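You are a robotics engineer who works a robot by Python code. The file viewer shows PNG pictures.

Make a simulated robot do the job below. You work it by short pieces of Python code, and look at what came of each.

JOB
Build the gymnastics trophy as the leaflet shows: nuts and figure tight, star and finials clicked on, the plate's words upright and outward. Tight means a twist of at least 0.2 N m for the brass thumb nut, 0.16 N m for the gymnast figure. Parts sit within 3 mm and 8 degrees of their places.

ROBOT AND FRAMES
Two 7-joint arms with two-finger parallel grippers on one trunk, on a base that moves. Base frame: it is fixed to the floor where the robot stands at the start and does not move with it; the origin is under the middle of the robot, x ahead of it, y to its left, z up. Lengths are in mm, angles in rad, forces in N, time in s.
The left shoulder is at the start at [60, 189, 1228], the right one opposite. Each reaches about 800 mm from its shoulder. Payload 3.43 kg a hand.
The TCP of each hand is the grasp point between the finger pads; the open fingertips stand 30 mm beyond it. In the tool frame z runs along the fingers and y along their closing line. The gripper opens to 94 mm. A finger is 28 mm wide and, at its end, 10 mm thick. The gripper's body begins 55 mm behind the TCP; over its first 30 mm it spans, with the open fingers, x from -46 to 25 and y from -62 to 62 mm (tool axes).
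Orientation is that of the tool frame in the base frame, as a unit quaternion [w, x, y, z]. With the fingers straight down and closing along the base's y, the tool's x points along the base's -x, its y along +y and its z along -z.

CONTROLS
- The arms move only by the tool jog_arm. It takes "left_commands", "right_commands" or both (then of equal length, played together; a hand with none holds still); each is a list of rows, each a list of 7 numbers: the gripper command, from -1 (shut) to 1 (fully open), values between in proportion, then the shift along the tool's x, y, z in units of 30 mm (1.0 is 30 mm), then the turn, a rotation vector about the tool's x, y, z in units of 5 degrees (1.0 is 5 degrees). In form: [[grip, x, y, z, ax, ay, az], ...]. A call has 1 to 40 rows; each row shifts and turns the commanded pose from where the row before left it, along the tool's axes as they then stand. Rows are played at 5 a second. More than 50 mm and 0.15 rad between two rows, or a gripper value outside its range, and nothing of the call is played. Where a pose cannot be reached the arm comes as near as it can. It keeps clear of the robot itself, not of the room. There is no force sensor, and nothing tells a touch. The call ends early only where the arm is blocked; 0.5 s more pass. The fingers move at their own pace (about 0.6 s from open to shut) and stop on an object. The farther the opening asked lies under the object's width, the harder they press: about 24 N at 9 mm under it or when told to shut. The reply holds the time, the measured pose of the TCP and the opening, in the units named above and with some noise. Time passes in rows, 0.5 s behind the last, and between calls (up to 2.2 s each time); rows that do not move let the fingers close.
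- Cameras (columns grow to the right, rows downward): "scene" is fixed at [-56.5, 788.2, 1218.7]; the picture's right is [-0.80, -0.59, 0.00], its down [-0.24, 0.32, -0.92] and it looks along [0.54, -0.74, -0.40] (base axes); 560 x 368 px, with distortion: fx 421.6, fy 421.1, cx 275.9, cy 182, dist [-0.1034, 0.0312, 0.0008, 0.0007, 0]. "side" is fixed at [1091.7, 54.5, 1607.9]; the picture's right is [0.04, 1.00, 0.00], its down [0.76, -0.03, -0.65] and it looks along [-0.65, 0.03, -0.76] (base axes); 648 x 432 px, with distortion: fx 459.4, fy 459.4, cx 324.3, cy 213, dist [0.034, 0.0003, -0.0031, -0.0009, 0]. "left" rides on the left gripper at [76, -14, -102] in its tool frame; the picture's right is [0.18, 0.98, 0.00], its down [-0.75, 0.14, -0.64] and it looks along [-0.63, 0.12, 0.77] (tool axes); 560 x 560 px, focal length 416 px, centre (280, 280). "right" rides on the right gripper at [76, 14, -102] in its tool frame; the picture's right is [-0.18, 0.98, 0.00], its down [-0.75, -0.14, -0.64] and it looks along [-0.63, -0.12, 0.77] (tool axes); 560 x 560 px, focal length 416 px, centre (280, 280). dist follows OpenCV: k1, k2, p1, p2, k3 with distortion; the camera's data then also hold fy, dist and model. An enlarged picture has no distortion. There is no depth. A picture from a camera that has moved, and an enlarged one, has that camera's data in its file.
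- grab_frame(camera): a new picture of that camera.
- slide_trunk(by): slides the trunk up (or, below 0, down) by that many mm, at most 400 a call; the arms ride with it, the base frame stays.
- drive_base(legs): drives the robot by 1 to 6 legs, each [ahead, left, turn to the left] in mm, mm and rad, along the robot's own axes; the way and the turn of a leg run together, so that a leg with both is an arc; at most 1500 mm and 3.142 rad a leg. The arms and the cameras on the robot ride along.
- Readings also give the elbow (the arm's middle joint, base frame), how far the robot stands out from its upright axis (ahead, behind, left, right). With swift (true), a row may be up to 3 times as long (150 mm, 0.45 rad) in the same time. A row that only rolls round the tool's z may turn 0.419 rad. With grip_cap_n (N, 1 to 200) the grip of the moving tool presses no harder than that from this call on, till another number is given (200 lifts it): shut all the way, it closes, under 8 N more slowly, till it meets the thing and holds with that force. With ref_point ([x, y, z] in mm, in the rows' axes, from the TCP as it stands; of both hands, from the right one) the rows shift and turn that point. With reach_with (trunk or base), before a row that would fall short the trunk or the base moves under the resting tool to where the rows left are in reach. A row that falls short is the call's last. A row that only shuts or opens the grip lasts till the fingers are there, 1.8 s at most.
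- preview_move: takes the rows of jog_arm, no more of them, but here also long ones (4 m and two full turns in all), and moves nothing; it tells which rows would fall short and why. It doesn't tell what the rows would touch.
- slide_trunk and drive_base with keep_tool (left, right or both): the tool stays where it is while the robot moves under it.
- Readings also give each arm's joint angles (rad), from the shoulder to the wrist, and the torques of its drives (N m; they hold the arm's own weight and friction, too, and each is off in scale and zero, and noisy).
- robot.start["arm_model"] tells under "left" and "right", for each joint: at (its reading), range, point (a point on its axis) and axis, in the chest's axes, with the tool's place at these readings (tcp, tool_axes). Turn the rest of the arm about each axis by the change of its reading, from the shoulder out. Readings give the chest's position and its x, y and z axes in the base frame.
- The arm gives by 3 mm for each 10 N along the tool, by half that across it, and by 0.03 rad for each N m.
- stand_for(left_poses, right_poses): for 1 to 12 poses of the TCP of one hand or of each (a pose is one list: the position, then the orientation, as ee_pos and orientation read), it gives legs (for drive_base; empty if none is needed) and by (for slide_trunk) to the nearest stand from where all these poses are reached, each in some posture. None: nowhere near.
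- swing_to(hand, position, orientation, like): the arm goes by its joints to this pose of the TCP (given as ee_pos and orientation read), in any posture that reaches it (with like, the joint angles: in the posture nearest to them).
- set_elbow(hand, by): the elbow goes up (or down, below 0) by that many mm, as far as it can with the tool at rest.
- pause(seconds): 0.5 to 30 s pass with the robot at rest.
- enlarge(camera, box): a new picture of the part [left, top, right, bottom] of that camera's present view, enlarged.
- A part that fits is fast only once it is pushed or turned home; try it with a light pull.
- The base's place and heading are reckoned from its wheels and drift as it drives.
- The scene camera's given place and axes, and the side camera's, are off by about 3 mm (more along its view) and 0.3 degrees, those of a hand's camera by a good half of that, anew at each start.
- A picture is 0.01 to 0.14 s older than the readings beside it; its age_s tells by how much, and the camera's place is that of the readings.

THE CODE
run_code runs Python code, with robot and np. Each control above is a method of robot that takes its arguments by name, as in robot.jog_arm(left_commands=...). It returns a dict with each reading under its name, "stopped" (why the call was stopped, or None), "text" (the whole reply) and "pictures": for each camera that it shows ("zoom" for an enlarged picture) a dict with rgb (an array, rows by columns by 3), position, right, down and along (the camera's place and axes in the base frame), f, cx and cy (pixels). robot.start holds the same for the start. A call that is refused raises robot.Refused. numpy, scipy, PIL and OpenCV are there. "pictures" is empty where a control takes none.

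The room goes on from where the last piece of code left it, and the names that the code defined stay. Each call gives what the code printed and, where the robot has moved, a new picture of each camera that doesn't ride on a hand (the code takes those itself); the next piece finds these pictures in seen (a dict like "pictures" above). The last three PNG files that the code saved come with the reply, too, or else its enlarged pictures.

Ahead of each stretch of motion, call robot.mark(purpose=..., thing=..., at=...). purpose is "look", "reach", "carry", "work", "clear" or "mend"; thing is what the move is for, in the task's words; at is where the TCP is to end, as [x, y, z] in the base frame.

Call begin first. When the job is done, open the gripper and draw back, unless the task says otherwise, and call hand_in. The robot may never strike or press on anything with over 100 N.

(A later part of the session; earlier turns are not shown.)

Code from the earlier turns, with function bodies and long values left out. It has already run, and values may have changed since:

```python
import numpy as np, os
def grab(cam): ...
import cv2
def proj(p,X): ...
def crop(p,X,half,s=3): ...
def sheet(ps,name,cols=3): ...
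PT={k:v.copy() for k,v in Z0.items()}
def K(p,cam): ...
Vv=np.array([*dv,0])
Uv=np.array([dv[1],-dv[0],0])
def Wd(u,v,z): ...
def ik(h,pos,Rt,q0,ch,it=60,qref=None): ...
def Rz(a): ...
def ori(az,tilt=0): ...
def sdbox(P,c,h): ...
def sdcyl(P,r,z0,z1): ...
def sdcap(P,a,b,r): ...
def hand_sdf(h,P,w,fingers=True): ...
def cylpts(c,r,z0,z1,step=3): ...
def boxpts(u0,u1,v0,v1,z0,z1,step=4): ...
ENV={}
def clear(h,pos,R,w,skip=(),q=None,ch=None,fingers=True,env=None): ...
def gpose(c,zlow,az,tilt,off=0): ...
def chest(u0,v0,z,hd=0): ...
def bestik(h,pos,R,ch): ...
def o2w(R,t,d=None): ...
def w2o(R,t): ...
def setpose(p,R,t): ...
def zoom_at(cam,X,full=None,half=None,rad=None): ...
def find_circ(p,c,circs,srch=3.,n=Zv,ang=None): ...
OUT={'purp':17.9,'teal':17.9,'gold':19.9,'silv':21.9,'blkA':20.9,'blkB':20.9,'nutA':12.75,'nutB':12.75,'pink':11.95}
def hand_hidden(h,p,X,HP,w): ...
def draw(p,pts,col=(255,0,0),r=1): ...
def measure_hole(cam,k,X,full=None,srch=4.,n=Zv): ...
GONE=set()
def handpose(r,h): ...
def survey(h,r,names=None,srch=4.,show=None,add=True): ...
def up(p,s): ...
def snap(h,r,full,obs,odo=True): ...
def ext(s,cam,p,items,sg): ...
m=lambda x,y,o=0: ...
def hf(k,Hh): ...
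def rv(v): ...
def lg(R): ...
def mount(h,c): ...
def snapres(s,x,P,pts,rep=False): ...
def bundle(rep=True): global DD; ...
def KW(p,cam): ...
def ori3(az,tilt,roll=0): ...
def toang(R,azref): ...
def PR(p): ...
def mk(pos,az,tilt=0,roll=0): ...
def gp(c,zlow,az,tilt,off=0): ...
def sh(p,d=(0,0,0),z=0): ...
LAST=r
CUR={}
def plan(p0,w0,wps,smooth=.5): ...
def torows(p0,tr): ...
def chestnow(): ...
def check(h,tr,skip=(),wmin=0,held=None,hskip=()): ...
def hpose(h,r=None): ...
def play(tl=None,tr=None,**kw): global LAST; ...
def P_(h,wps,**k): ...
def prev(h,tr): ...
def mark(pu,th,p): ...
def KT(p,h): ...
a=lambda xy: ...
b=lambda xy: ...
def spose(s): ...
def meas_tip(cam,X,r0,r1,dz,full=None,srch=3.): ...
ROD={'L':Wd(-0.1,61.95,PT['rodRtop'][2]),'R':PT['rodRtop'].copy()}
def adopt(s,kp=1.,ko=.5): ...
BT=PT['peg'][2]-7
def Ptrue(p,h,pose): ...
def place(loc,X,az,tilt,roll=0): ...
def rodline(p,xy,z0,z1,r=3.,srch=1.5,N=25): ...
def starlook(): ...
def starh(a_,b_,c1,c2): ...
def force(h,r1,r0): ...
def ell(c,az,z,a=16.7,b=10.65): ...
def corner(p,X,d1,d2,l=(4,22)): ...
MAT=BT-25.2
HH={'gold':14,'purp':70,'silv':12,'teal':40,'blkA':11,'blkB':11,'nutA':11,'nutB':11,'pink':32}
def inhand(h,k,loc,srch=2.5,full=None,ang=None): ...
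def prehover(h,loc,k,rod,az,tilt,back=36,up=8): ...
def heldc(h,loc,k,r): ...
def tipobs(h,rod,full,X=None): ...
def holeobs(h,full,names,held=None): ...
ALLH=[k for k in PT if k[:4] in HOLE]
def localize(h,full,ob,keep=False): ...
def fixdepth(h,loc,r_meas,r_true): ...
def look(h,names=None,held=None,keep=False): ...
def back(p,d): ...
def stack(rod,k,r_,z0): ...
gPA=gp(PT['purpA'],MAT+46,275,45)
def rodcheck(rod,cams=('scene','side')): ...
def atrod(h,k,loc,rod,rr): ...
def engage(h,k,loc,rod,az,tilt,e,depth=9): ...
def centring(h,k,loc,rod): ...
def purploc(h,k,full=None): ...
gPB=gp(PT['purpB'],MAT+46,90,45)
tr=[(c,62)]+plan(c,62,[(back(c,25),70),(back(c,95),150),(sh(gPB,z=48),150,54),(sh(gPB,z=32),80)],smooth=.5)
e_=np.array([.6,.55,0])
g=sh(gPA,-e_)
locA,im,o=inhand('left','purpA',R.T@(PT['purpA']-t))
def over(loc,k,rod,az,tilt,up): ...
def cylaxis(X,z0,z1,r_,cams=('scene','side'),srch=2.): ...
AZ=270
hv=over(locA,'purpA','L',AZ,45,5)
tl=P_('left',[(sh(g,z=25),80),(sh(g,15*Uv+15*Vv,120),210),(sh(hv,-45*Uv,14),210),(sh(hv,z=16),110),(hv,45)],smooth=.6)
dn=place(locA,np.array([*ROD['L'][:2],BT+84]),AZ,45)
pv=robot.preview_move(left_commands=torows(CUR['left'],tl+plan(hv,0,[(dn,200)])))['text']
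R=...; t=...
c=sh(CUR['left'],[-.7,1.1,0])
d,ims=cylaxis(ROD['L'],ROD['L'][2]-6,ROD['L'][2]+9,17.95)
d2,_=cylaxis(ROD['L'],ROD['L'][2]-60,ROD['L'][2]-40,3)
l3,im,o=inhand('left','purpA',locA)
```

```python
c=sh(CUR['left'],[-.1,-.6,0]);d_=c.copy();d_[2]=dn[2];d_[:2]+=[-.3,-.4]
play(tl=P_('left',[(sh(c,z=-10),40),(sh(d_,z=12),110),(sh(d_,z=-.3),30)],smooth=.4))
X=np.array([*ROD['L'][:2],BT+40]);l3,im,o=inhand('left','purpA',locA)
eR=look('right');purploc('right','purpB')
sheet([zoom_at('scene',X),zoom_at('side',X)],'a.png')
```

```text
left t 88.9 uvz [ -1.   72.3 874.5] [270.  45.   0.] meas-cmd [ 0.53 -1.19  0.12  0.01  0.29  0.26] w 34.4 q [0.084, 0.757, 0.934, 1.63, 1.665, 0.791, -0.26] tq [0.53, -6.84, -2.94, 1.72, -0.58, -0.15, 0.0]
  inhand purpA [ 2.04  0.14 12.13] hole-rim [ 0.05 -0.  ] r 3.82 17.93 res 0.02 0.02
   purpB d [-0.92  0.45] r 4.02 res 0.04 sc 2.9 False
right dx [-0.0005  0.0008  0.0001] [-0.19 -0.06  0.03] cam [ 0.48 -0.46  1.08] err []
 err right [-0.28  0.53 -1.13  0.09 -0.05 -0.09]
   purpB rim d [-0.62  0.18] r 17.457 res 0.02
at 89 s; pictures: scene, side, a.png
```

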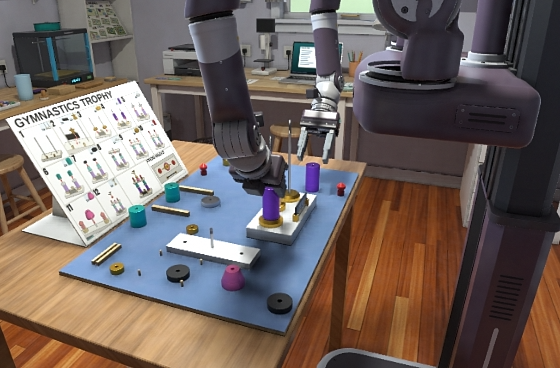

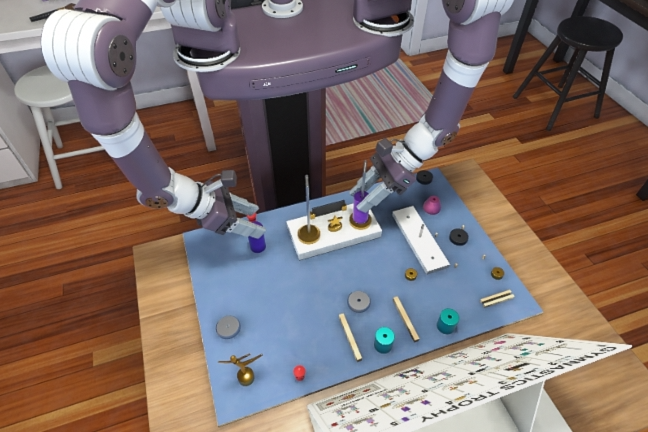

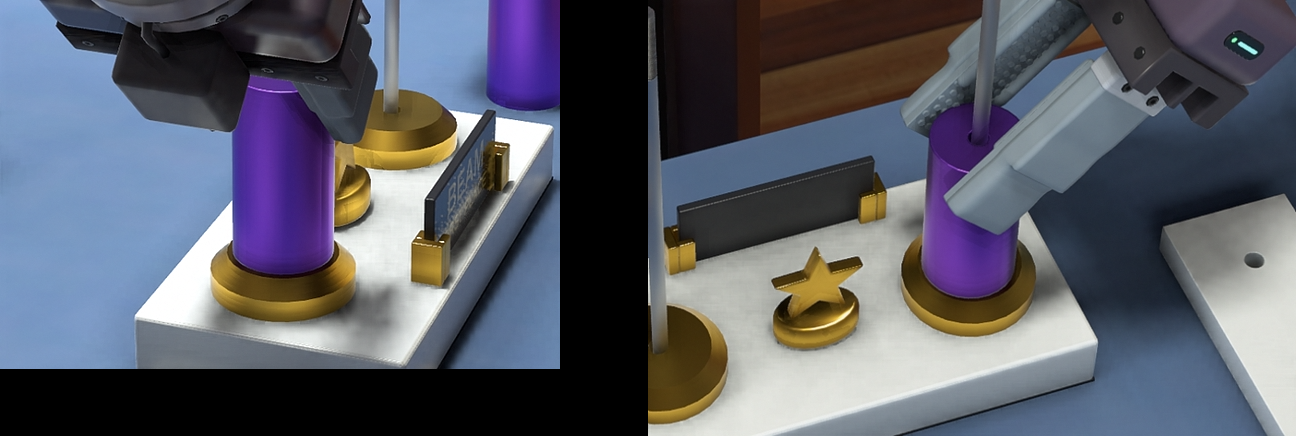

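```python
stack('L','purpA',18,BT+14)
gSA=gp(PT['silvA'],MAT+.8,290,45)
c=CUR['left'].copy()
tl=[(c,48)]+plan(c,48,[(back(c,20),70),(sh(c,55*Vv+10*Uv,25),150),(mk(Wd(110,95,890),282,45),200,68),(sh(gSA,z=62),190),(sh(gSA,z=32),100)],smooth=.5);check('left',tl)
mark('clear','purple column',sh(gSA,z=32));play(tl=tl)
g=sh(gPB,[-.4,0,0],.5)
mark('reach','purple column',g)
play(tr=P_('right',[(sh(g,z=20),60),(g,50)],smooth=.4)+[(g,0)])
GONE.add('purpB');t,R=PR(CUR['right']);locB,im,o=inhand('right','purpB',R.T@(PT['purpB']-t));print(R.T@(PT['purpB']-t))
AZ=90;hv=sh(over(locB,'purpB','R',AZ,45,5),[.4,-.2,0])
tr=P_('right',[(sh(g,z=25),80),(sh(g,10*Vv,120),210),(sh(hv,-45*Vv,14),210),(sh(hv,z=16),110),(hv,45)],smooth=.6)
check('right',tr,skip=('purpB',),wmin=35,held=heldc('right',locB,'purpB',18))
dn=place(locB,np.array([*ROD['R'][:2],BT+84]),AZ,45)
pv=robot.preview_move(right_commands=torows(CUR['right'],tr+plan(hv,0,[(dn,200)])))['text'];print(pv)
sheet([cv2.resize(im['rgb'],(280,280))],'a.png')
```

```text
left 14 rows; ik err 0.0 margin 0.17 [-0.17  1.06  0.93  0.84  1.75  0.68  0.45] {'purpA': (5.2, 'tip', 0), 'silvA': (23.3, 'tip', 13)}
left t 92.9 uvz [181.1  -4.1 822.4] [290.  45.   0.] meas-cmd [ 0.81 -0.87 -2.16 -0.22  0.08  0.05] w 67.6 q [-0.171, 1.171, 0.616, 1.138, 1.866, 0.7, 0.291] tq [0.69, -13.78, -7.3, -2.15, 0.21, 0.87, 0.0]
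right t 95.0 uvz [ -26.2 -188.8  836.1] [90. 45.  0.] meas-cmd [-1.19  0.81  0.34  0.07  0.17 -0.01] w 34.7 q [0.607, 1.028, 0.696, 1.621, 1.166, 0.689, -0.267] tq [-0.42, -11.96, -5.13, 0.92, -0.09, 0.93, 0.01]
  inhand purpB [ 2.68 -0.62 13.46] hole-rim [0.31 0.12] r 3.87 17.67 res 0.03 0.06
[ 2.52803085  0.38307013 13.30913627]
right 14 rows; ik err 0.0 margin 0.12 [0.15 0.28 0.55 2.19 1.31 0.81 0.17] {'held-rodR': (4.7, 13)}
every row is in reach
at 95 s; pictures: scene, side, a.png
```

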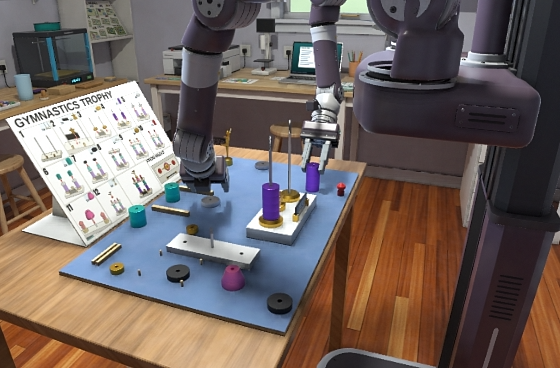

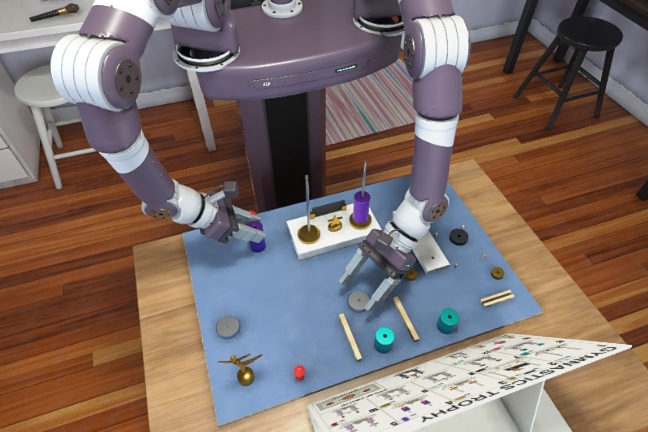

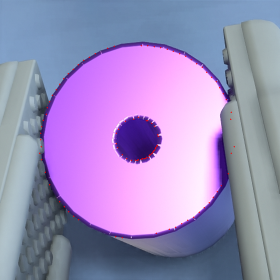

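```python
locB[1]=-.15
hv=sh(over(locB,'purpB','R',AZ,45,5),[.4,-.2,0]);dn=place(locB,np.array([*ROD['R'][:2],BT+84]),AZ,45)
tr=P_('right',[(sh(g,z=25),80),(sh(g,10*Vv,120),210),(sh(hv,-45*Vv,14),210),(sh(hv,z=16),110),(hv,45)],smooth=.6)
mark('carry','purple column',dn);play(tr=tr)
full=grab('right');ob=holeobs('right',full,ALLH,(locB,22))
s=localize('right',full,ob);e=spose(s)-CUR['right'];t,R=PR(spose(s));print('err',e.round(2),'off',(t+R@locB-ROD['R']).round(2))
d,ims=cylaxis(ROD['R'],ROD['R'][2]+9,ROD['R'][2]+24,17.95);d2,_=cylaxis(ROD['R'],ROD['R'][2]-50,ROD['R'][2]-34,3);print('fixed',d,d2)
sheet(ims+[cv2.resize(full['rgb'],(280,280))],'a.png')
```

```text
right t 98.1 uvz [   0.4  -73.8 1056.9] [90. 45.  0.] meas-cmd [-1.02 -1.82  0.6  -0.04  0.06 -0.04] w 34.7 q [0.157, 0.274, 0.538, 2.21, 1.307, 0.81, 0.162] tq [-0.08, -8.89, -6.64, -1.59, 0.19, 0.89, -0.01]
   silvA d [1.28 1.3 ] r 3.72 res 0.01 sc 3.0 True
   nutA d [1.28 1.47] r 3.39 res 0.03 sc 1.1 False
   dh1 d [0.95 1.33] r 3.90 res 0.02 sc 3.5 True
   dh2 d [0.81 1.16] r 3.96 res 0.04 sc 3.5 True
right dx [ 0.0002 -0.0007  0.0009] [ 0.24  0.47 -0.93] cam [ 0.44 -0.67 -0.23] err [0.05 0.02 0.05]
err [-0.77 -1.36 -0.33 -0.07  0.02  0.01] off [-0.36 -1.55 74.67]
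    scene off -0.75 sd 0.02 wid 36.07 n 12
Traceback (most recent call last):
  File "code64", line 8, in <module>
    d,ims=cylaxis(ROD['R'],ROD['R'][2]+9,ROD['R'][2]+24,17.95);d2,_=cylaxis(ROD['R'],ROD['R'][2]-50,ROD['R'][2]-34,3);print('fixed',d,d2)
          ~~~~~~~^^^^^^^^^^^^^^^^^^^^^^^^^^^^^^^^^^^^^^^^^^^^^
  File "code60", line 7, in cylaxis
    ok=np.abs(o[:,1]-2*r_)<.7;print('   ',cam,'off %.2f sd %.2f wid %.2f n %d'%(np.median(o[:,0]),o[:,0].std(),np.median(o[:,1]),ok.sum()))
              ~^^^^^
IndexError: too many indices for array: array is 1-dimensional, but 2 were indexed
at 98 s; pictures: scene, side, 437_zoom.png, 439_zoom.png, 441_zoom.png
```

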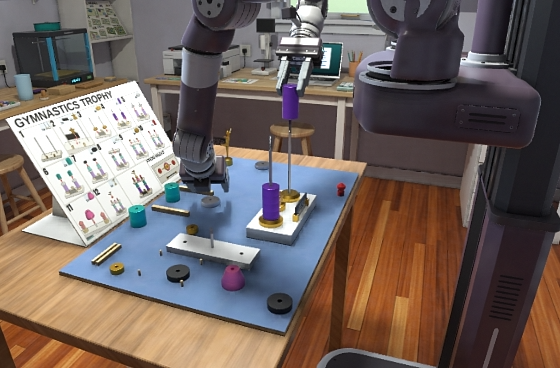

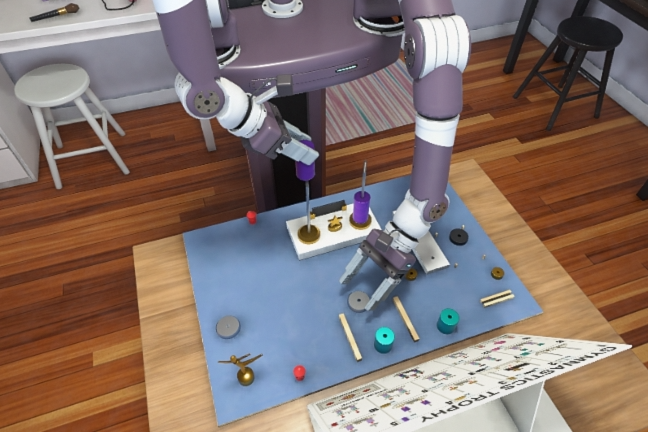

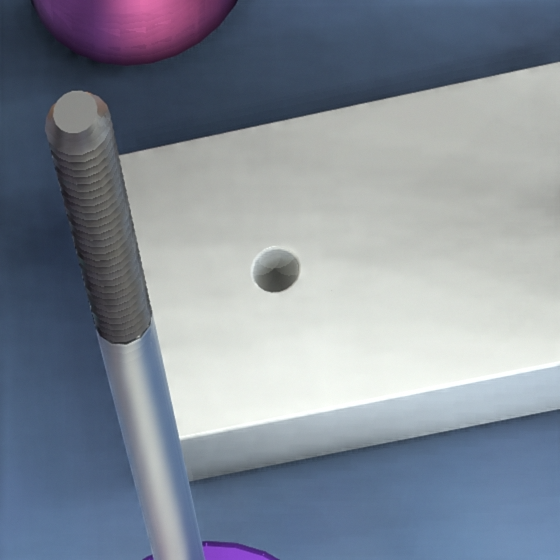

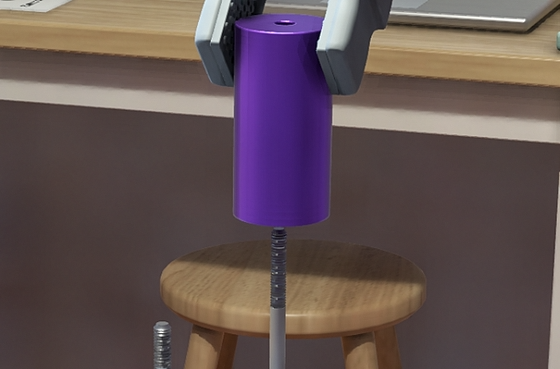

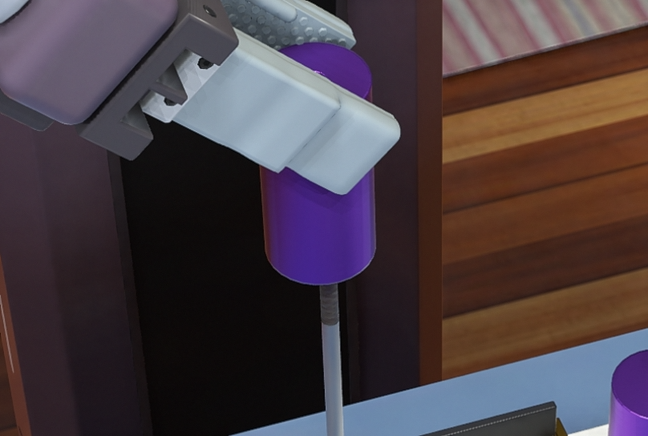

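```python
X0=ROD['R']+[-.3,-2.3,0]
d,ims=cylaxis(X0,ROD['R'][2]+7,ROD['R'][2]+20,17.95);d2,_=cylaxis(ROD['R'],ROD['R'][2]-50,ROD['R'][2]-34,3);print('fixed',d+[-.3,-2.3],d2)
p=K(zoom_at('scene',X0+[0,0,30]),'scene');n,o_=rodline(p,X0,ROD['R'][2]+7,ROD['R'][2]+48,17.95,2,8);print(o_.round(2))
p=K(zoom_at('side',X0+[0,0,30]),'side');n,o_=rodline(p,X0,ROD['R'][2]+7,ROD['R'][2]+48,17.95,2,8);print(o_.round(2))
t,R=PR(CUR['right']);z=zoom_at('right',t+R@locB,rad=26);l3,im2,o=inhand('right','purpB',locB)
sheet([im,im2],'a.png')
```

```text
scene off -0.25 sd 0.03 wid 33.93 n 0
    side off -0.19 sd 0.02 wid 36.02 n 12
    scene off 0.11 sd 0.03 wid 5.99 n 12
    side off 0.04 sd 0.02 wid 6.01 n 12
fixed [nan nan] [ 0.15799198 -0.03988041]
[[  -0.16   33.96  981.28]
 [  -0.22   34.07  987.14]
 [  -0.18   34.09  992.99]
 [  -0.28   34.03  998.85]
 [  -0.33   33.94 1004.71]
 [  -0.38   33.94 1010.57]
 [   0.75   35.82 1016.42]
 [   0.88   35.5  1022.28]]
[[  -0.18   36.07  981.28]
 [  -0.2    36.05  987.14]
 [  -0.18   35.95  992.99]
 [  -0.23   36.02  998.85]
 [  -0.2    35.96 1004.71]]
  inhand purpB [ 2.86 -0.05 13.64] hole-rim [-0.14 -0.36] r 3.83 17.67 res 0.03 0.03
at 98 s; pictures: a.png
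```

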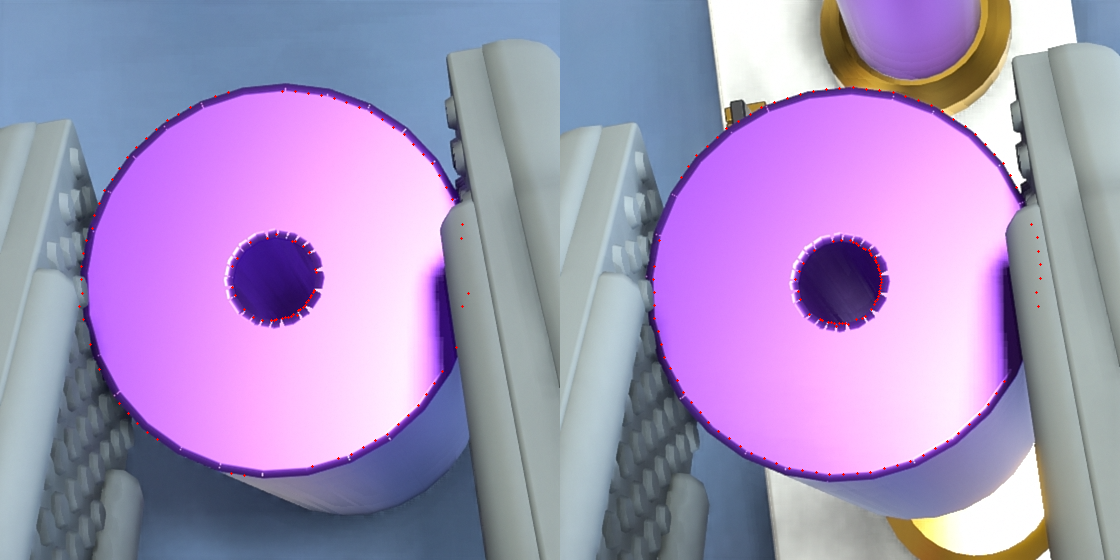

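```python
c=sh(CUR['right'],[-.25,1.75,0])
play(tr=P_('right',[(sh(c,z=-1),8),(sh(c,z=-14),22)],smooth=.3))
d,ims=cylaxis(ROD['R'],ROD['R'][2]-4,ROD['R'][2]+9,17.95,srch=1.6);d2,_=cylaxis(ROD['R'],ROD['R'][2]-60,ROD['R'][2]-40,3);print('fixed',d,d2)
sheet(ims,'a.png')
```

```text
right t 99.6 uvz [   0.6  -72.  1042.9] [90. 45.  0.] meas-cmd [-0.55  0.33  1.1   0.17 -0.08  0.07] w 34.7 q [0.145, 0.305, 0.572, 2.178, 1.351, 0.801, 0.113] tq [-0.29, -9.61, -6.69, -1.14, 0.2, 0.92, -0.05]
    scene off -0.16 sd 0.58 wid 34.01 n 2
    side off -0.74 sd 0.02 wid 36.01 n 12
    scene off 0.14 sd 0.04 wid 5.96 n 12
    side off 0.04 sd 0.02 wid 6.00 n 12
fixed [0.64973126 0.74938501] [ 0.20048726 -0.04097142]
at 100 s; pictures: scene, side, a.png
```

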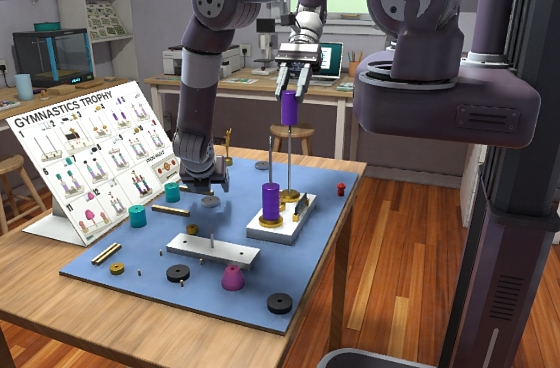

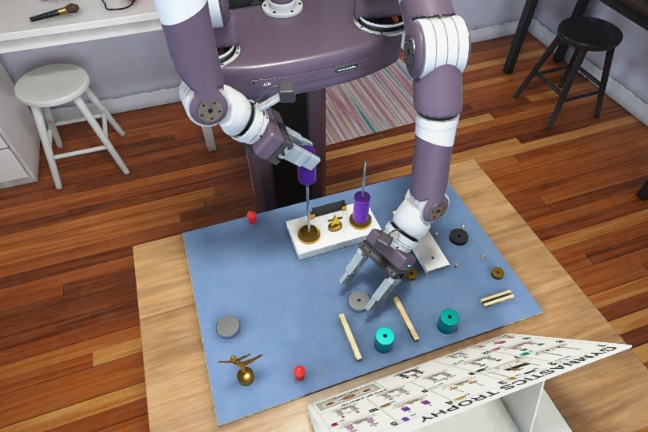

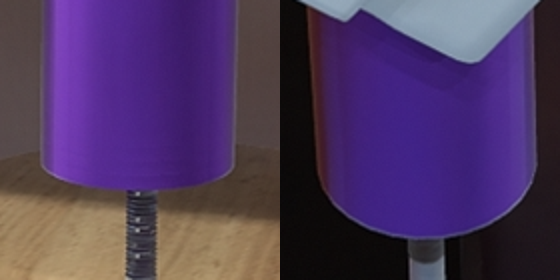

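```python
c=sh(CUR['right'],[-.2,-.7,0]);d_=c.copy();d_[2]=dn[2]
play(tr=P_('right',[(sh(c,z=-10),40),(sh(d_,z=12),110),(sh(d_,z=-.3),30)],smooth=.4))
X=np.array([*ROD['R'][:2],BT+40])
eL=look('left')
sheet([zoom_at('scene',X),zoom_at('side',X),grab('left')],'a.png')
```

```text
right t 102.3 uvz [  0.2 -72.7 875. ] [90. 45.  0.] meas-cmd [-0.05 -0.27 -0.47  0.05  0.02  0.2 ] w 34.7 q [0.148, 0.822, 0.803, 1.726, 1.639, 0.778, -0.298] tq [-0.36, -12.15, -6.18, -0.08, 0.16, 0.84, -0.08]
   silvA d [ 0.29 -0.15] r 3.71 res 0.02 sc 3.3 True
left dx [ 0.0008 -0.0005  0.0006] [-1.02  0.2   0.31] cam [1.4  0.38 0.94] err [0.01]
 err left [-0.31 -0.26 -1.74 -0.21  0.05  0.1 ]
at 102 s; pictures: scene, side, a.png
```

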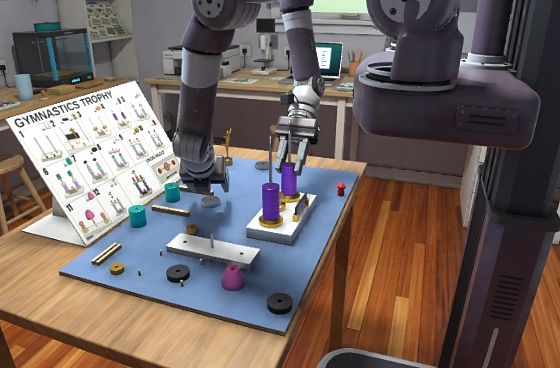

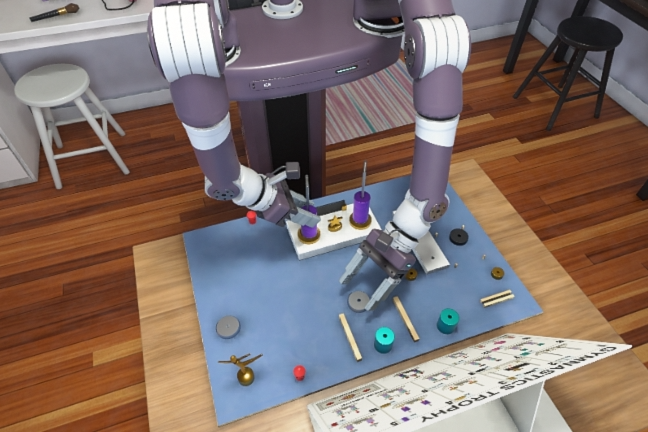

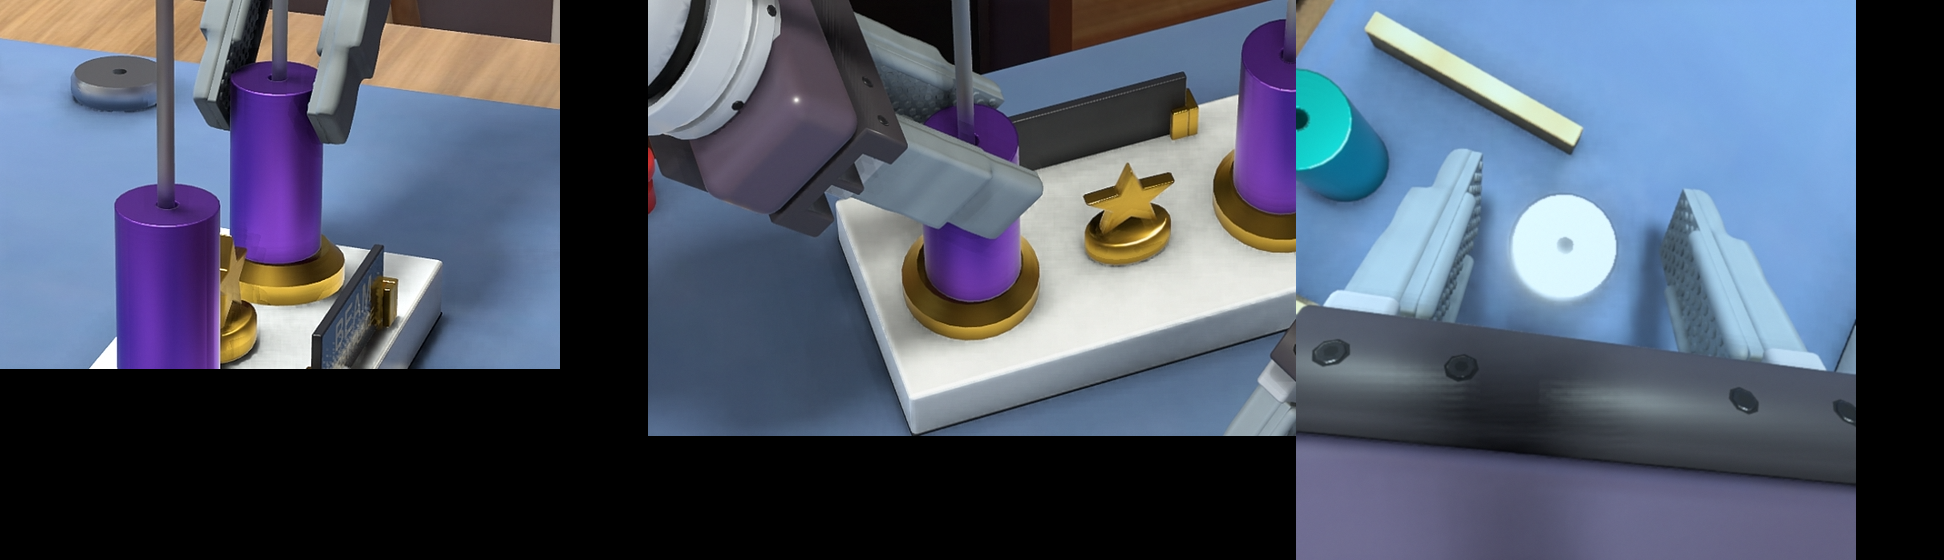

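```python
stack('R','purpB',18,BT+14)
o,_=purploc('left','silvA');print('z err',-(o['r']/21.93-1)*165)
CUR['left'][2]-=.9
gSB=gp(PT['silvB'],MAT+.8,80,45)
c=CUR['right'].copy()
tr=[(c,48)]+plan(c,48,[(back(c,20),70),(sh(c,-55*Vv+10*Uv,22),150),(mk(Wd(100,-230,885),84,45),200,68),(sh(gSB,z=62),190),(sh(gSB,z=32),90)],smooth=.5);check('right',tr)
mark('clear','purple column',sh(gSB,z=32));play(tr=tr)
g=sh(gSA,z=.4);mark('reach','silver ring',g)
play(tl=P_('left',[(sh(g,z=10),60),(g,25)],smooth=.4)+[(g,0)])
GONE.add('silvA');t,R=PR(CUR['left']);locA,im,o=inhand('left','silvA',R.T@(PT['silvA']-t));print(R.T@(PT['silvA']-t));locA=fixdepth('left',locA,o['r'],21.93);print(locA)
AZ=270;hv=sh(over(locA,'silvA','L',AZ,45,5),[-.4,.4,0]);dn=place(locA,np.array([*ROD['L'][:2],BT+96]),AZ,45)
tl=P_('left',[(sh(g,z=20),70),(sh(g,10*Vv-10*Uv,90),210),(sh(hv,60*Uv+5*Vv,16),210),(sh(hv,z=16),120),(hv,25)],smooth=.6)
check('left',tl,skip=('silvA',),wmin=47,held=heldc('left',locA,'silvA',24))
print(robot.preview_move(left_commands=torows(CUR['left'],tl+plan(hv,0,[(dn,200)])))['text'])
sheet([cv2.resize(im['rgb'],(400,400))],'a.png')
```

```text
silvA rim d [ 0.3  -0.05] r 22.121 res 0.03
z err -1.4349346672638408
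right 14 rows; ik err 7.6 margin 0.00 [ 0.6   1.7  -0.36  1.47  0.9   0.96  0.38] {'purpB': (4.6, 'tip', 3), 'silvB': (23.3, 'tip', 13)}
right t 106.1 uvz [ 150.4 -292.7  822.4] [80. 45.  0.] meas-cmd [-2.49  1.45  0.94 -0.53 -0.58 -0.41] w 68.3 q [0.602, 1.497, 0.028, 1.264, 0.906, 0.958, 0.384] tq [-0.39, -16.78, -8.06, -2.0, 0.4, 0.76, -0.04]
left t 108.4 uvz [181.1  -4.1 790.8] [290.  45.   0.] meas-cmd [-0.49 -0.46  1.04 -0.35 -0.13 -0.01] w 46.5 q [-0.173, 1.278, 0.593, 1.054, 1.866, 0.698, 0.293] tq [0.3, -13.85, -7.01, -1.97, 0.16, 0.8, 0.05]
  inhand silvA [-6.83  0.08 21.84] hole-rim [0.05 0.03] r 3.69 22.01 res 0.01 0.03
[-6.33490146  0.         22.33490146]
[-6.52508872  0.02763227 21.37614504]
left 17 rows; ik err 0.0 margin 0.14 [0.09 0.36 0.69 2.08 1.46 0.79 0.02] {'rodL': (20.4, 'tip', 10), 'held-rodL': (4.7, 16)}
every row is in reach
at 108 s; pictures: scene, side, a.png
```

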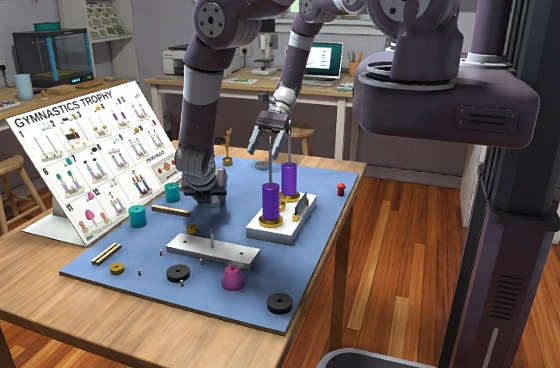

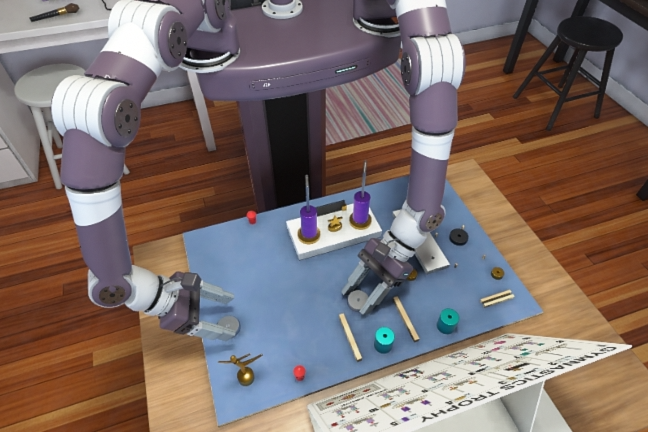

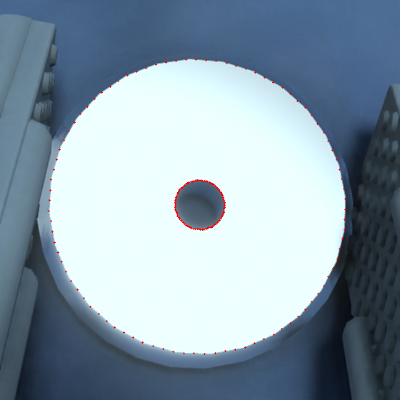

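```python
def hovercheck(h,k,loc,rod,rr,fixed=None):
    full=grab(h);l,im,o=inhand(h,k,loc,full=full);ob=holeobs(h,full,ALLH,(l,rr));oth='R' if rod=='L' else 'L'
    uv=proj(Ptrue(full,h,CUR[h]),ROD[oth]);t,R=PR(CUR[h])
    if 10<uv[0]<550 and 10<uv[1]<550 and not hand_hidden(h,Ptrue(full,h,CUR[h]),ROD[oth],(R,t),LAST[h+'_width']):
        try: ob['rod%stop'%oth],_=tipobs(h,oth,full)
        except Exception as ex: print('no tip')
    s=localize(h,full,ob);e=spose(s)-CUR[h];t,R=PR(spose(s));X=t+R@l;off=X-ROD[rod];print(' err',e.round(2),'off',off.round(2))
    ims=[cv2.resize(im['rgb'],(360,360))]
    for cam in('scene','side'):
        p=crop(K(zoom_at(cam,X),cam),X-[0,0,8],90,2);ims.append(draw(draw(p,proj(p,ell(X,0,X[2],OUT[k[:4]],OUT[k[:4]]))),proj(p,ell(X,0,X[2],3.7,3.7))[::4]))
    sheet(ims,'a.png');return e,off,l
mark('carry','silver ring',dn);play(tl=tl)
e,off,l2=hovercheck('left','silvA',locA,'L',24)
```

```text
left t 112.0 uvz [  -0.3   72.9 1011. ] [270.  45.   0.] meas-cmd [-0.87 -0.95  0.89 -0.01 -0.    0.05] w 46.5 q [0.084, 0.269, 0.81, 2.004, 1.426, 0.792, 0.079] tq [0.32, -8.23, -6.56, -0.68, 0.1, 0.81, 0.04]
  inhand silvA [-6.55  0.01 21.35] hole-rim [0.05 0.02] r 3.69 21.93 res 0.01 0.03
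left dx [-0.0011  0.0011  0.0007] [ 0.19  0.43 -0.47] cam [0.44 0.09 0.04] err []
 err [-0.67 -0.53  0.42 -0.08  0.06  0.04] off [-1.07 -0.11 17.43]
at 112 s; pictures: scene, side, a.png
```

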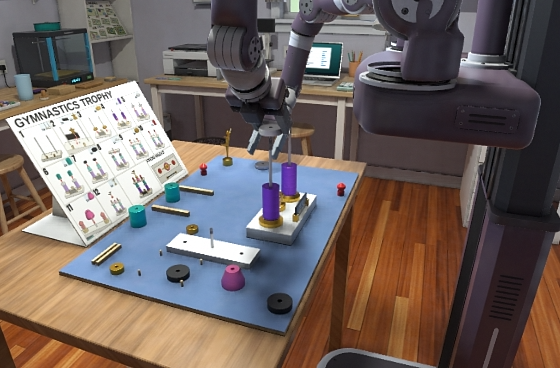

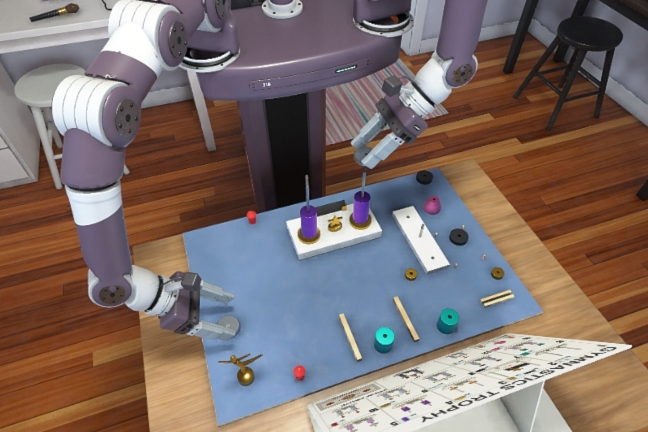

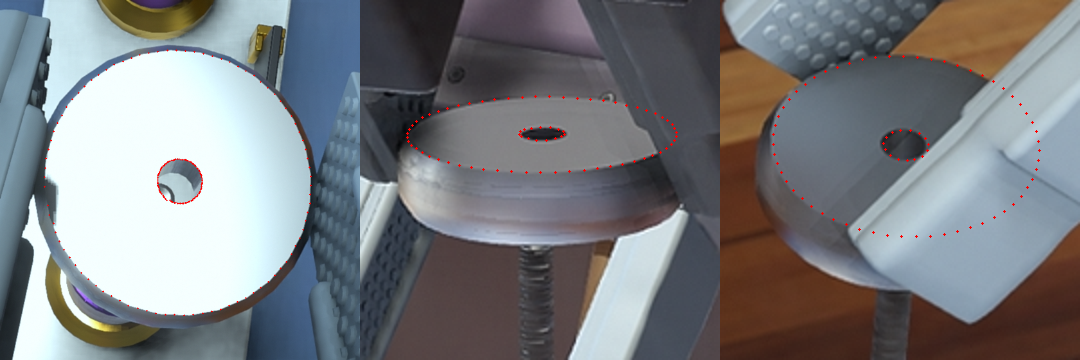

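```python
def thread(h,corr_,depth=13):
    c=sh(CUR[h],corr_);play(**{'tl' if h=='left' else 'tr':P_(h,[(sh(c,z=-1),8),(sh(c,z=-depth),20)],smooth=.3)})
def slide(h,corr_,z,v=100):
    c=sh(CUR[h],corr_);d_=c.copy();d_[2]=z;L=c[2]-z
    wp=[(sh(c,z=-min(8,L/3)),35),(sh(d_,z=min(10,L/3)),v),(d_,28)]
    play(**{'tl' if h=='left' else 'tr':P_(h,wp,smooth=.4)})
thread('left',[.7,.2,0])
e2,off=centring('left','silvA',locA,'L')
```

```text
left t 113.5 uvz [  0.4  72.9 998. ] [270.  45.   0.] meas-cmd [-0.16  0.24  0.49 -0.04  0.06 -0.04] w 46.5 q [0.086, 0.307, 0.838, 1.965, 1.449, 0.789, 0.042] tq [0.81, -8.34, -6.42, -0.38, 0.09, 0.82, 0.02]
  inhand silvA [-6.55  0.01 21.35] hole-rim [0.04 0.02] r 3.68 21.93 res 0.01 0.03
  tip d [0.58 0.37] r 2.01 res 0.01
left dx [ 0.0006 -0.      0.0019] [-0.29 -0.72 -0.44] cam [0.21 0.13 0.67] err [0.01]
 err [-0.46 -0.48  0.05 -0.1   0.06  0.06] off [-0.15  0.14  4.06]
at 114 s; pictures: scene, side, a.png
```

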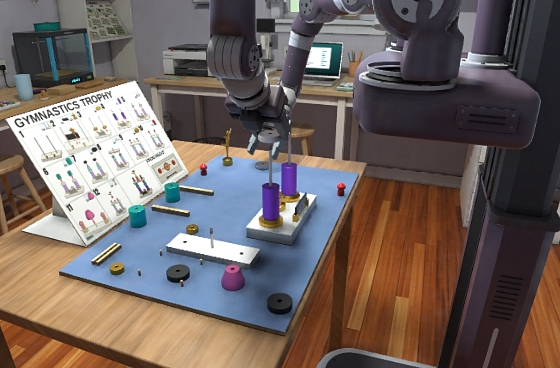

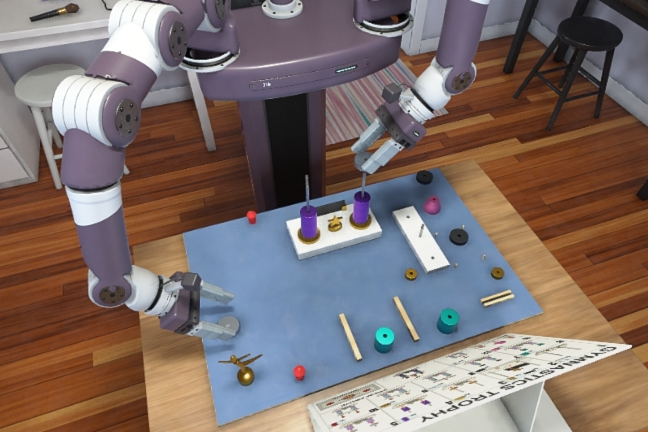

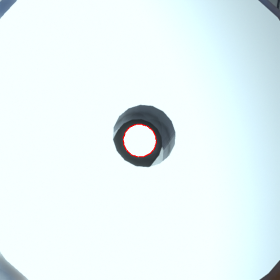

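```python
def check(h,tr,skip=(),wmin=0,held=None,hskip=()):
    ch=chestnow();q=np.array(LAST[h+'_joint angles']);worst={};em=0;p=CUR[h];mm=9
    for i,(p1,w) in enumerate(tr):
        for a in(.5,1):
            t,R=PR(p+(p1-p)*a)
            if a==1: q,e,m_=ik(h,t,R,q,ch,it=25);em=max(em,e);mm=min(mm,m_)
            c=clear(h,t,R,max(w,wmin),skip,q if a==1 else None,ch)
            if c[0]<worst.get(c[1],(25,))[0]: worst[c[1]]=(c[0],c[2],i)
            if held is not None:
                loc,Rl,hs=held
                for k,P in ENV.items():
                    if k in skip or k in hskip: continue
                    Y=((P-t)@R-loc)@Rl;d=(sdbox(Y,0,np.array(hs)) if len(hs)==3 else sdcyl(Y,hs[0],-hs[1],0)).min()
                    if d<worst.get('held-'+k,(12,))[0]: worst['held-'+k]=(round(float(d),1),i)
        p=p1
    print(h,len(tr),'rows; ik err %.1f margin %.2f'%(em,mm),q.round(2),worst)
    return em<1 and all(v[0]>2.5 for v in worst.values()) and len(tr)<=40
slide('left',[0,0,0],dn[2]-.4)
stack('L','silvA',23.5,BT+84)
zs=zoom_at('scene',np.array([*ROD['L'][:2],BT+84]))
gTA=gp(PT['tealA'],MAT+16,305,45)
c=CUR['left'].copy()
tl=[(c,60)]+plan(c,60,[(back(c,20),70),(sh(c,60*Vv+15*Uv,15),150),(mk(Wd(190,150,900),295,45),210,54),(sh(gTA,z=62),190),(sh(gTA,z=34),90)],smooth=.5)
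if check('left',tl): mark('clear','silver ring',sh(gTA,z=34));play(tl=tl)
eR=look('right');o,_=purploc('right','silvB');print('z err',-(o['r']/21.93-1)*165)
sheet([zs,grab('right')],'a.png')
```

```text
left t 115.5 uvz [  0.4  72.9 899. ] [270.  45.   0.] meas-cmd [-0.56 -0.16 -0.47 -0.19  0.07  0.03] w 46.5 q [0.087, 0.607, 1.002, 1.653, 1.599, 0.784, -0.175] tq [0.21, -9.23, -5.56, 0.43, 0.0, 0.56, 0.11]
left 16 rows; ik err 0.0 margin 0.17 [0.14 1.35 0.3  1.05 1.56 0.68 0.64] {'silvA': (6.0, 'tip', 0), 'tealA': (13.2, 'tip', 15)}
left t 119.2 uvz [284.1 139.7 839.6] [305.  45.   0.] meas-cmd [ 0.86  0.65  1.14 -0.46  0.01  0.11] w 53.3 q [0.136, 1.286, 0.44, 0.956, 1.527, 0.688, 0.67] tq [0.1, -15.46, -8.44, -3.4, 0.43, 0.6, 0.02]
   silvB d [ 1.32 -0.66] r 3.69 res 0.02 sc 3.5 True
right dx [ 0.0003  0.0014 -0.0008] [ 0.21 -1.12 -0.56] cam [ 0.92 -0.93  0.11] err [0.02]
 err right [-1.89  0.73  0.28 -0.45 -0.57 -0.35]
   silvB rim d [ 1.45 -0.22] r 21.969 res 0.03
z err -0.29339709750890286
at 119 s; pictures: scene, side, a.png
```

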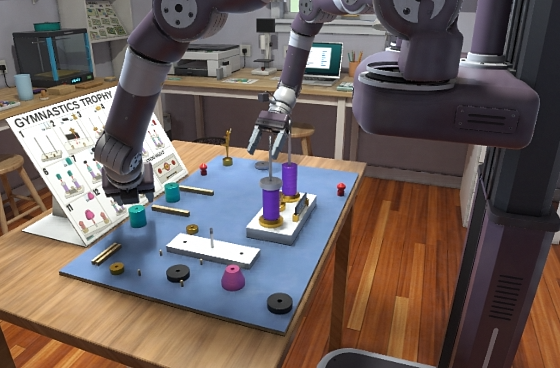

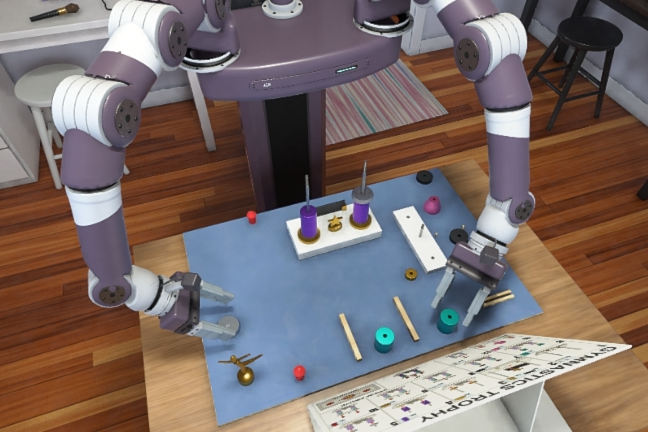

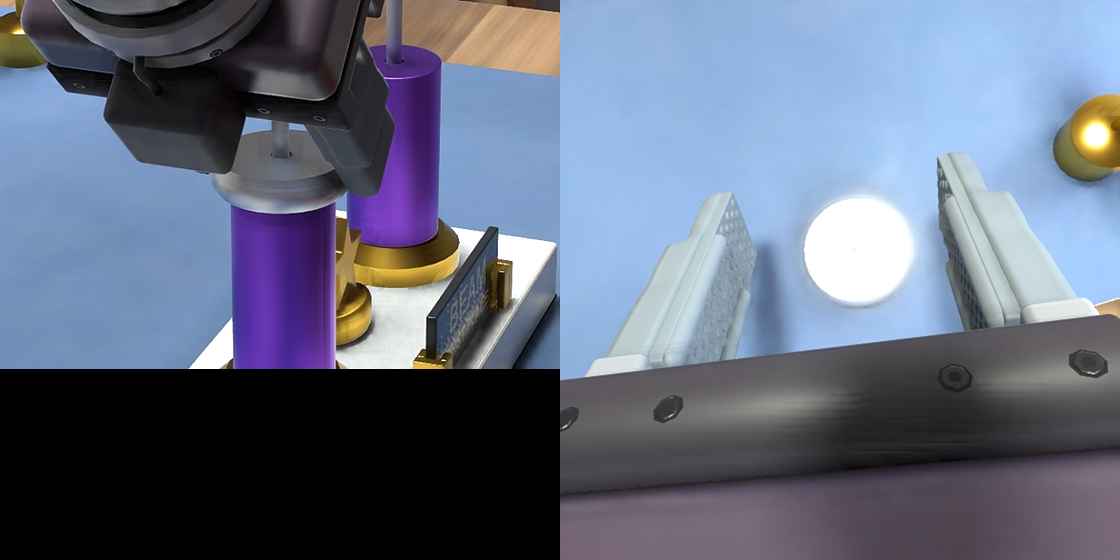

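```python
gSB=gp(PT['silvB'],MAT+1.0,62,45)
tr=P_('right',[(sh(gSB,z=12),60),(sh(gSB,z=5),25)],smooth=.4)
if check('right',tr,skip=('silvB',)):
    mark('reach','silver ring',gSB);play(tr=tr)
    eR=look('right');o,im=purploc('right','silvB');print('z err',-(o['r']/21.93-1)*145)
    sheet([cv2.resize(im['rgb'],(280,280))],'a.png')
```

```text
right 6 rows; ik err 4.7 margin 0.00 [0.63 1.54 0.03 1.37 1.25 0.83 0.26] {}
at 119 s; pictures: none, as the robot has not moved
```

```python
pv=robot.preview_move(right_commands=torows(CUR['right'],tr))['text'];print(pv)
if 'every row' in pv:
    mark('reach','silver ring',gSB);play(tr=tr)
    eR=look('right');o,im=purploc('right','silvB');print('z err',-(o['r']/21.93-1)*145)
    sheet([cv2.resize(im['rgb'],(280,280))],'a.png')
```

```text
every row is in reach
right t 120.6 uvz [ 147.1 -291.5  795.6] [62. 45.  0.] meas-cmd [ 0.03 -0.49  0.84  0.21 -0.02  0.3 ] w 68.3 q [0.637, 1.491, 0.119, 1.33, 1.236, 0.834, 0.274] tq [-0.47, -16.18, -8.01, -1.59, 0.27, 0.83, -0.05]
   silvB d [0.1  1.13] r 3.68 res 0.01 sc 3.5 True
right dx [-0.0015  0.0014 -0.0004] [ 0.29 -0.64 -0.75] cam [ 2.02 -0.74 -0.02] err [0.07]
 err right [ 0.32 -1.13  0.09  0.17  0.06  0.21]
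   silvB rim d [-0.2   1.08] r 21.898 res 0.02
z err 0.21289195730889443
at 121 s; pictures: scene, side, a.png
```

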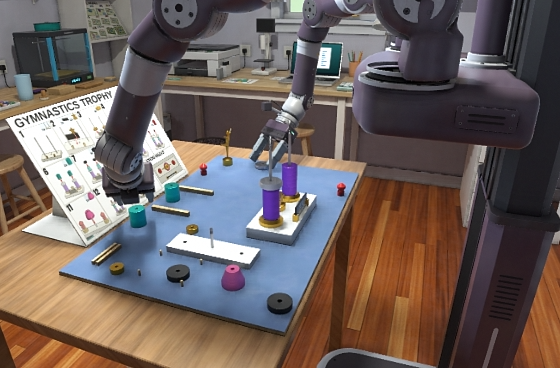

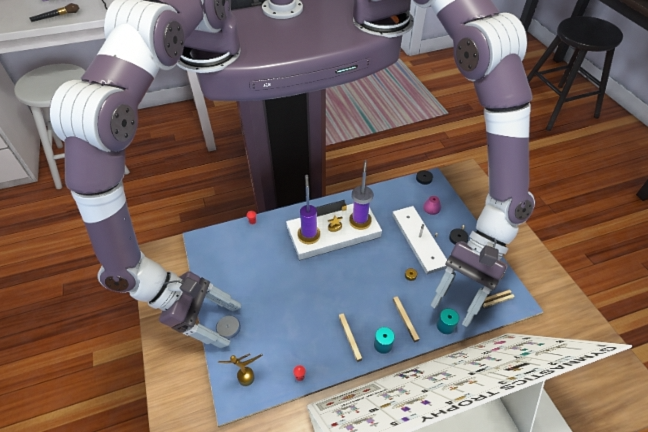

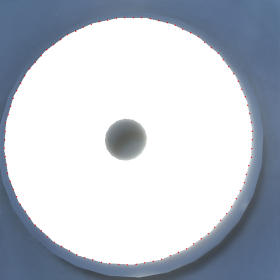

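```python
g=sh(gSB,[-.1,.6,0])
play(tr=P_('right',[(g,20)],smooth=.2)+[(g,0)])
GONE.add('silvB');t,R=PR(CUR['right']);locB,im,o=inhand('right','silvB',R.T@(PT['silvB']-t));print(R.T@(PT['silvB']-t));locB=fixdepth('right',locB,o['r'],21.93);print(locB)
AZ=90;hv=sh(over(locB,'silvB','R',AZ,45,5),[.3,-.1,0]);dn=place(locB,np.array([*ROD['R'][:2],BT+96]),AZ,45)
tr=P_('right',[(sh(g,z=20),70),(sh(g,30*Vv-25*Uv,80),210),(sh(hv,25*Uv-55*Vv,16),210),(sh(hv,z=16),120),(hv,25)],smooth=.6)
ok=check('right',tr,skip=('silvB',),wmin=47,held=heldc('right',locB,'silvB',24))
if ok and 44<LAST['right_width']<49:
    mark('carry','silver ring',dn);play(tr=tr)
    e,off,l2=hovercheck('right','silvB',locB,'R',24)
```

```text
right t 122.4 uvz [ 147.1 -290.9  790.6] [62. 45.  0.] meas-cmd [ 0.74 -0.19  0.54 -0.13 -0.13 -0.1 ] w 46.9 q [0.635, 1.499, 0.124, 1.321, 1.25, 0.831, 0.262] tq [-0.19, -15.49, -7.44, -1.85, 0.18, 0.82, -0.01]
  inhand silvB [-5.66 -0.02 22.73] hole-rim [-0.01 -0.  ] r 3.66 21.84 res 0.01 0.03
[-6.59763942  0.21533809 21.79311533]
[-5.99606965 -0.08466177 23.2407418 ]
right 18 rows; ik err 0.0 margin 0.13 [0.16 0.4  0.64 2.1  1.42 0.79 0.  ] {'rodR': (21.4, 'tip', 17), 'held-rodR': (4.7, 17)}
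right t 126.3 uvz [   0.2  -74.4 1012. ] [90. 45.  0.] meas-cmd [-0.67  0.54  0.25 -0.22 -0.02 -0.04] w 46.9 q [0.157, 0.538, 0.403, 2.26, 1.484, 0.78, -0.086] tq [-0.17, -10.8, -6.41, -0.26, -0.04, 0.83, 0.03]
  inhand silvB [-6.   -0.08 23.24] hole-rim [-0.01 -0.  ] r 3.71 21.91 res 0.01 0.03
   nutA d [-0.22  0.11] r 3.46 res 0.03 sc 3.3 True
   dh2 d [-0.45 -1.  ] r 3.96 res 0.02 sc 3.5 True
right dx [0.001  0.0008 0.0016] [ 0.16 -0.09  0.03] cam [ 0.94 -0.46  0.01] err [0.23 0.08]
 err [-0.51  0.45  0.28 -0.25  0.03  0.07] off [-0.19  0.36 17.28]
at 126 s; pictures: scene, side, a.png
```

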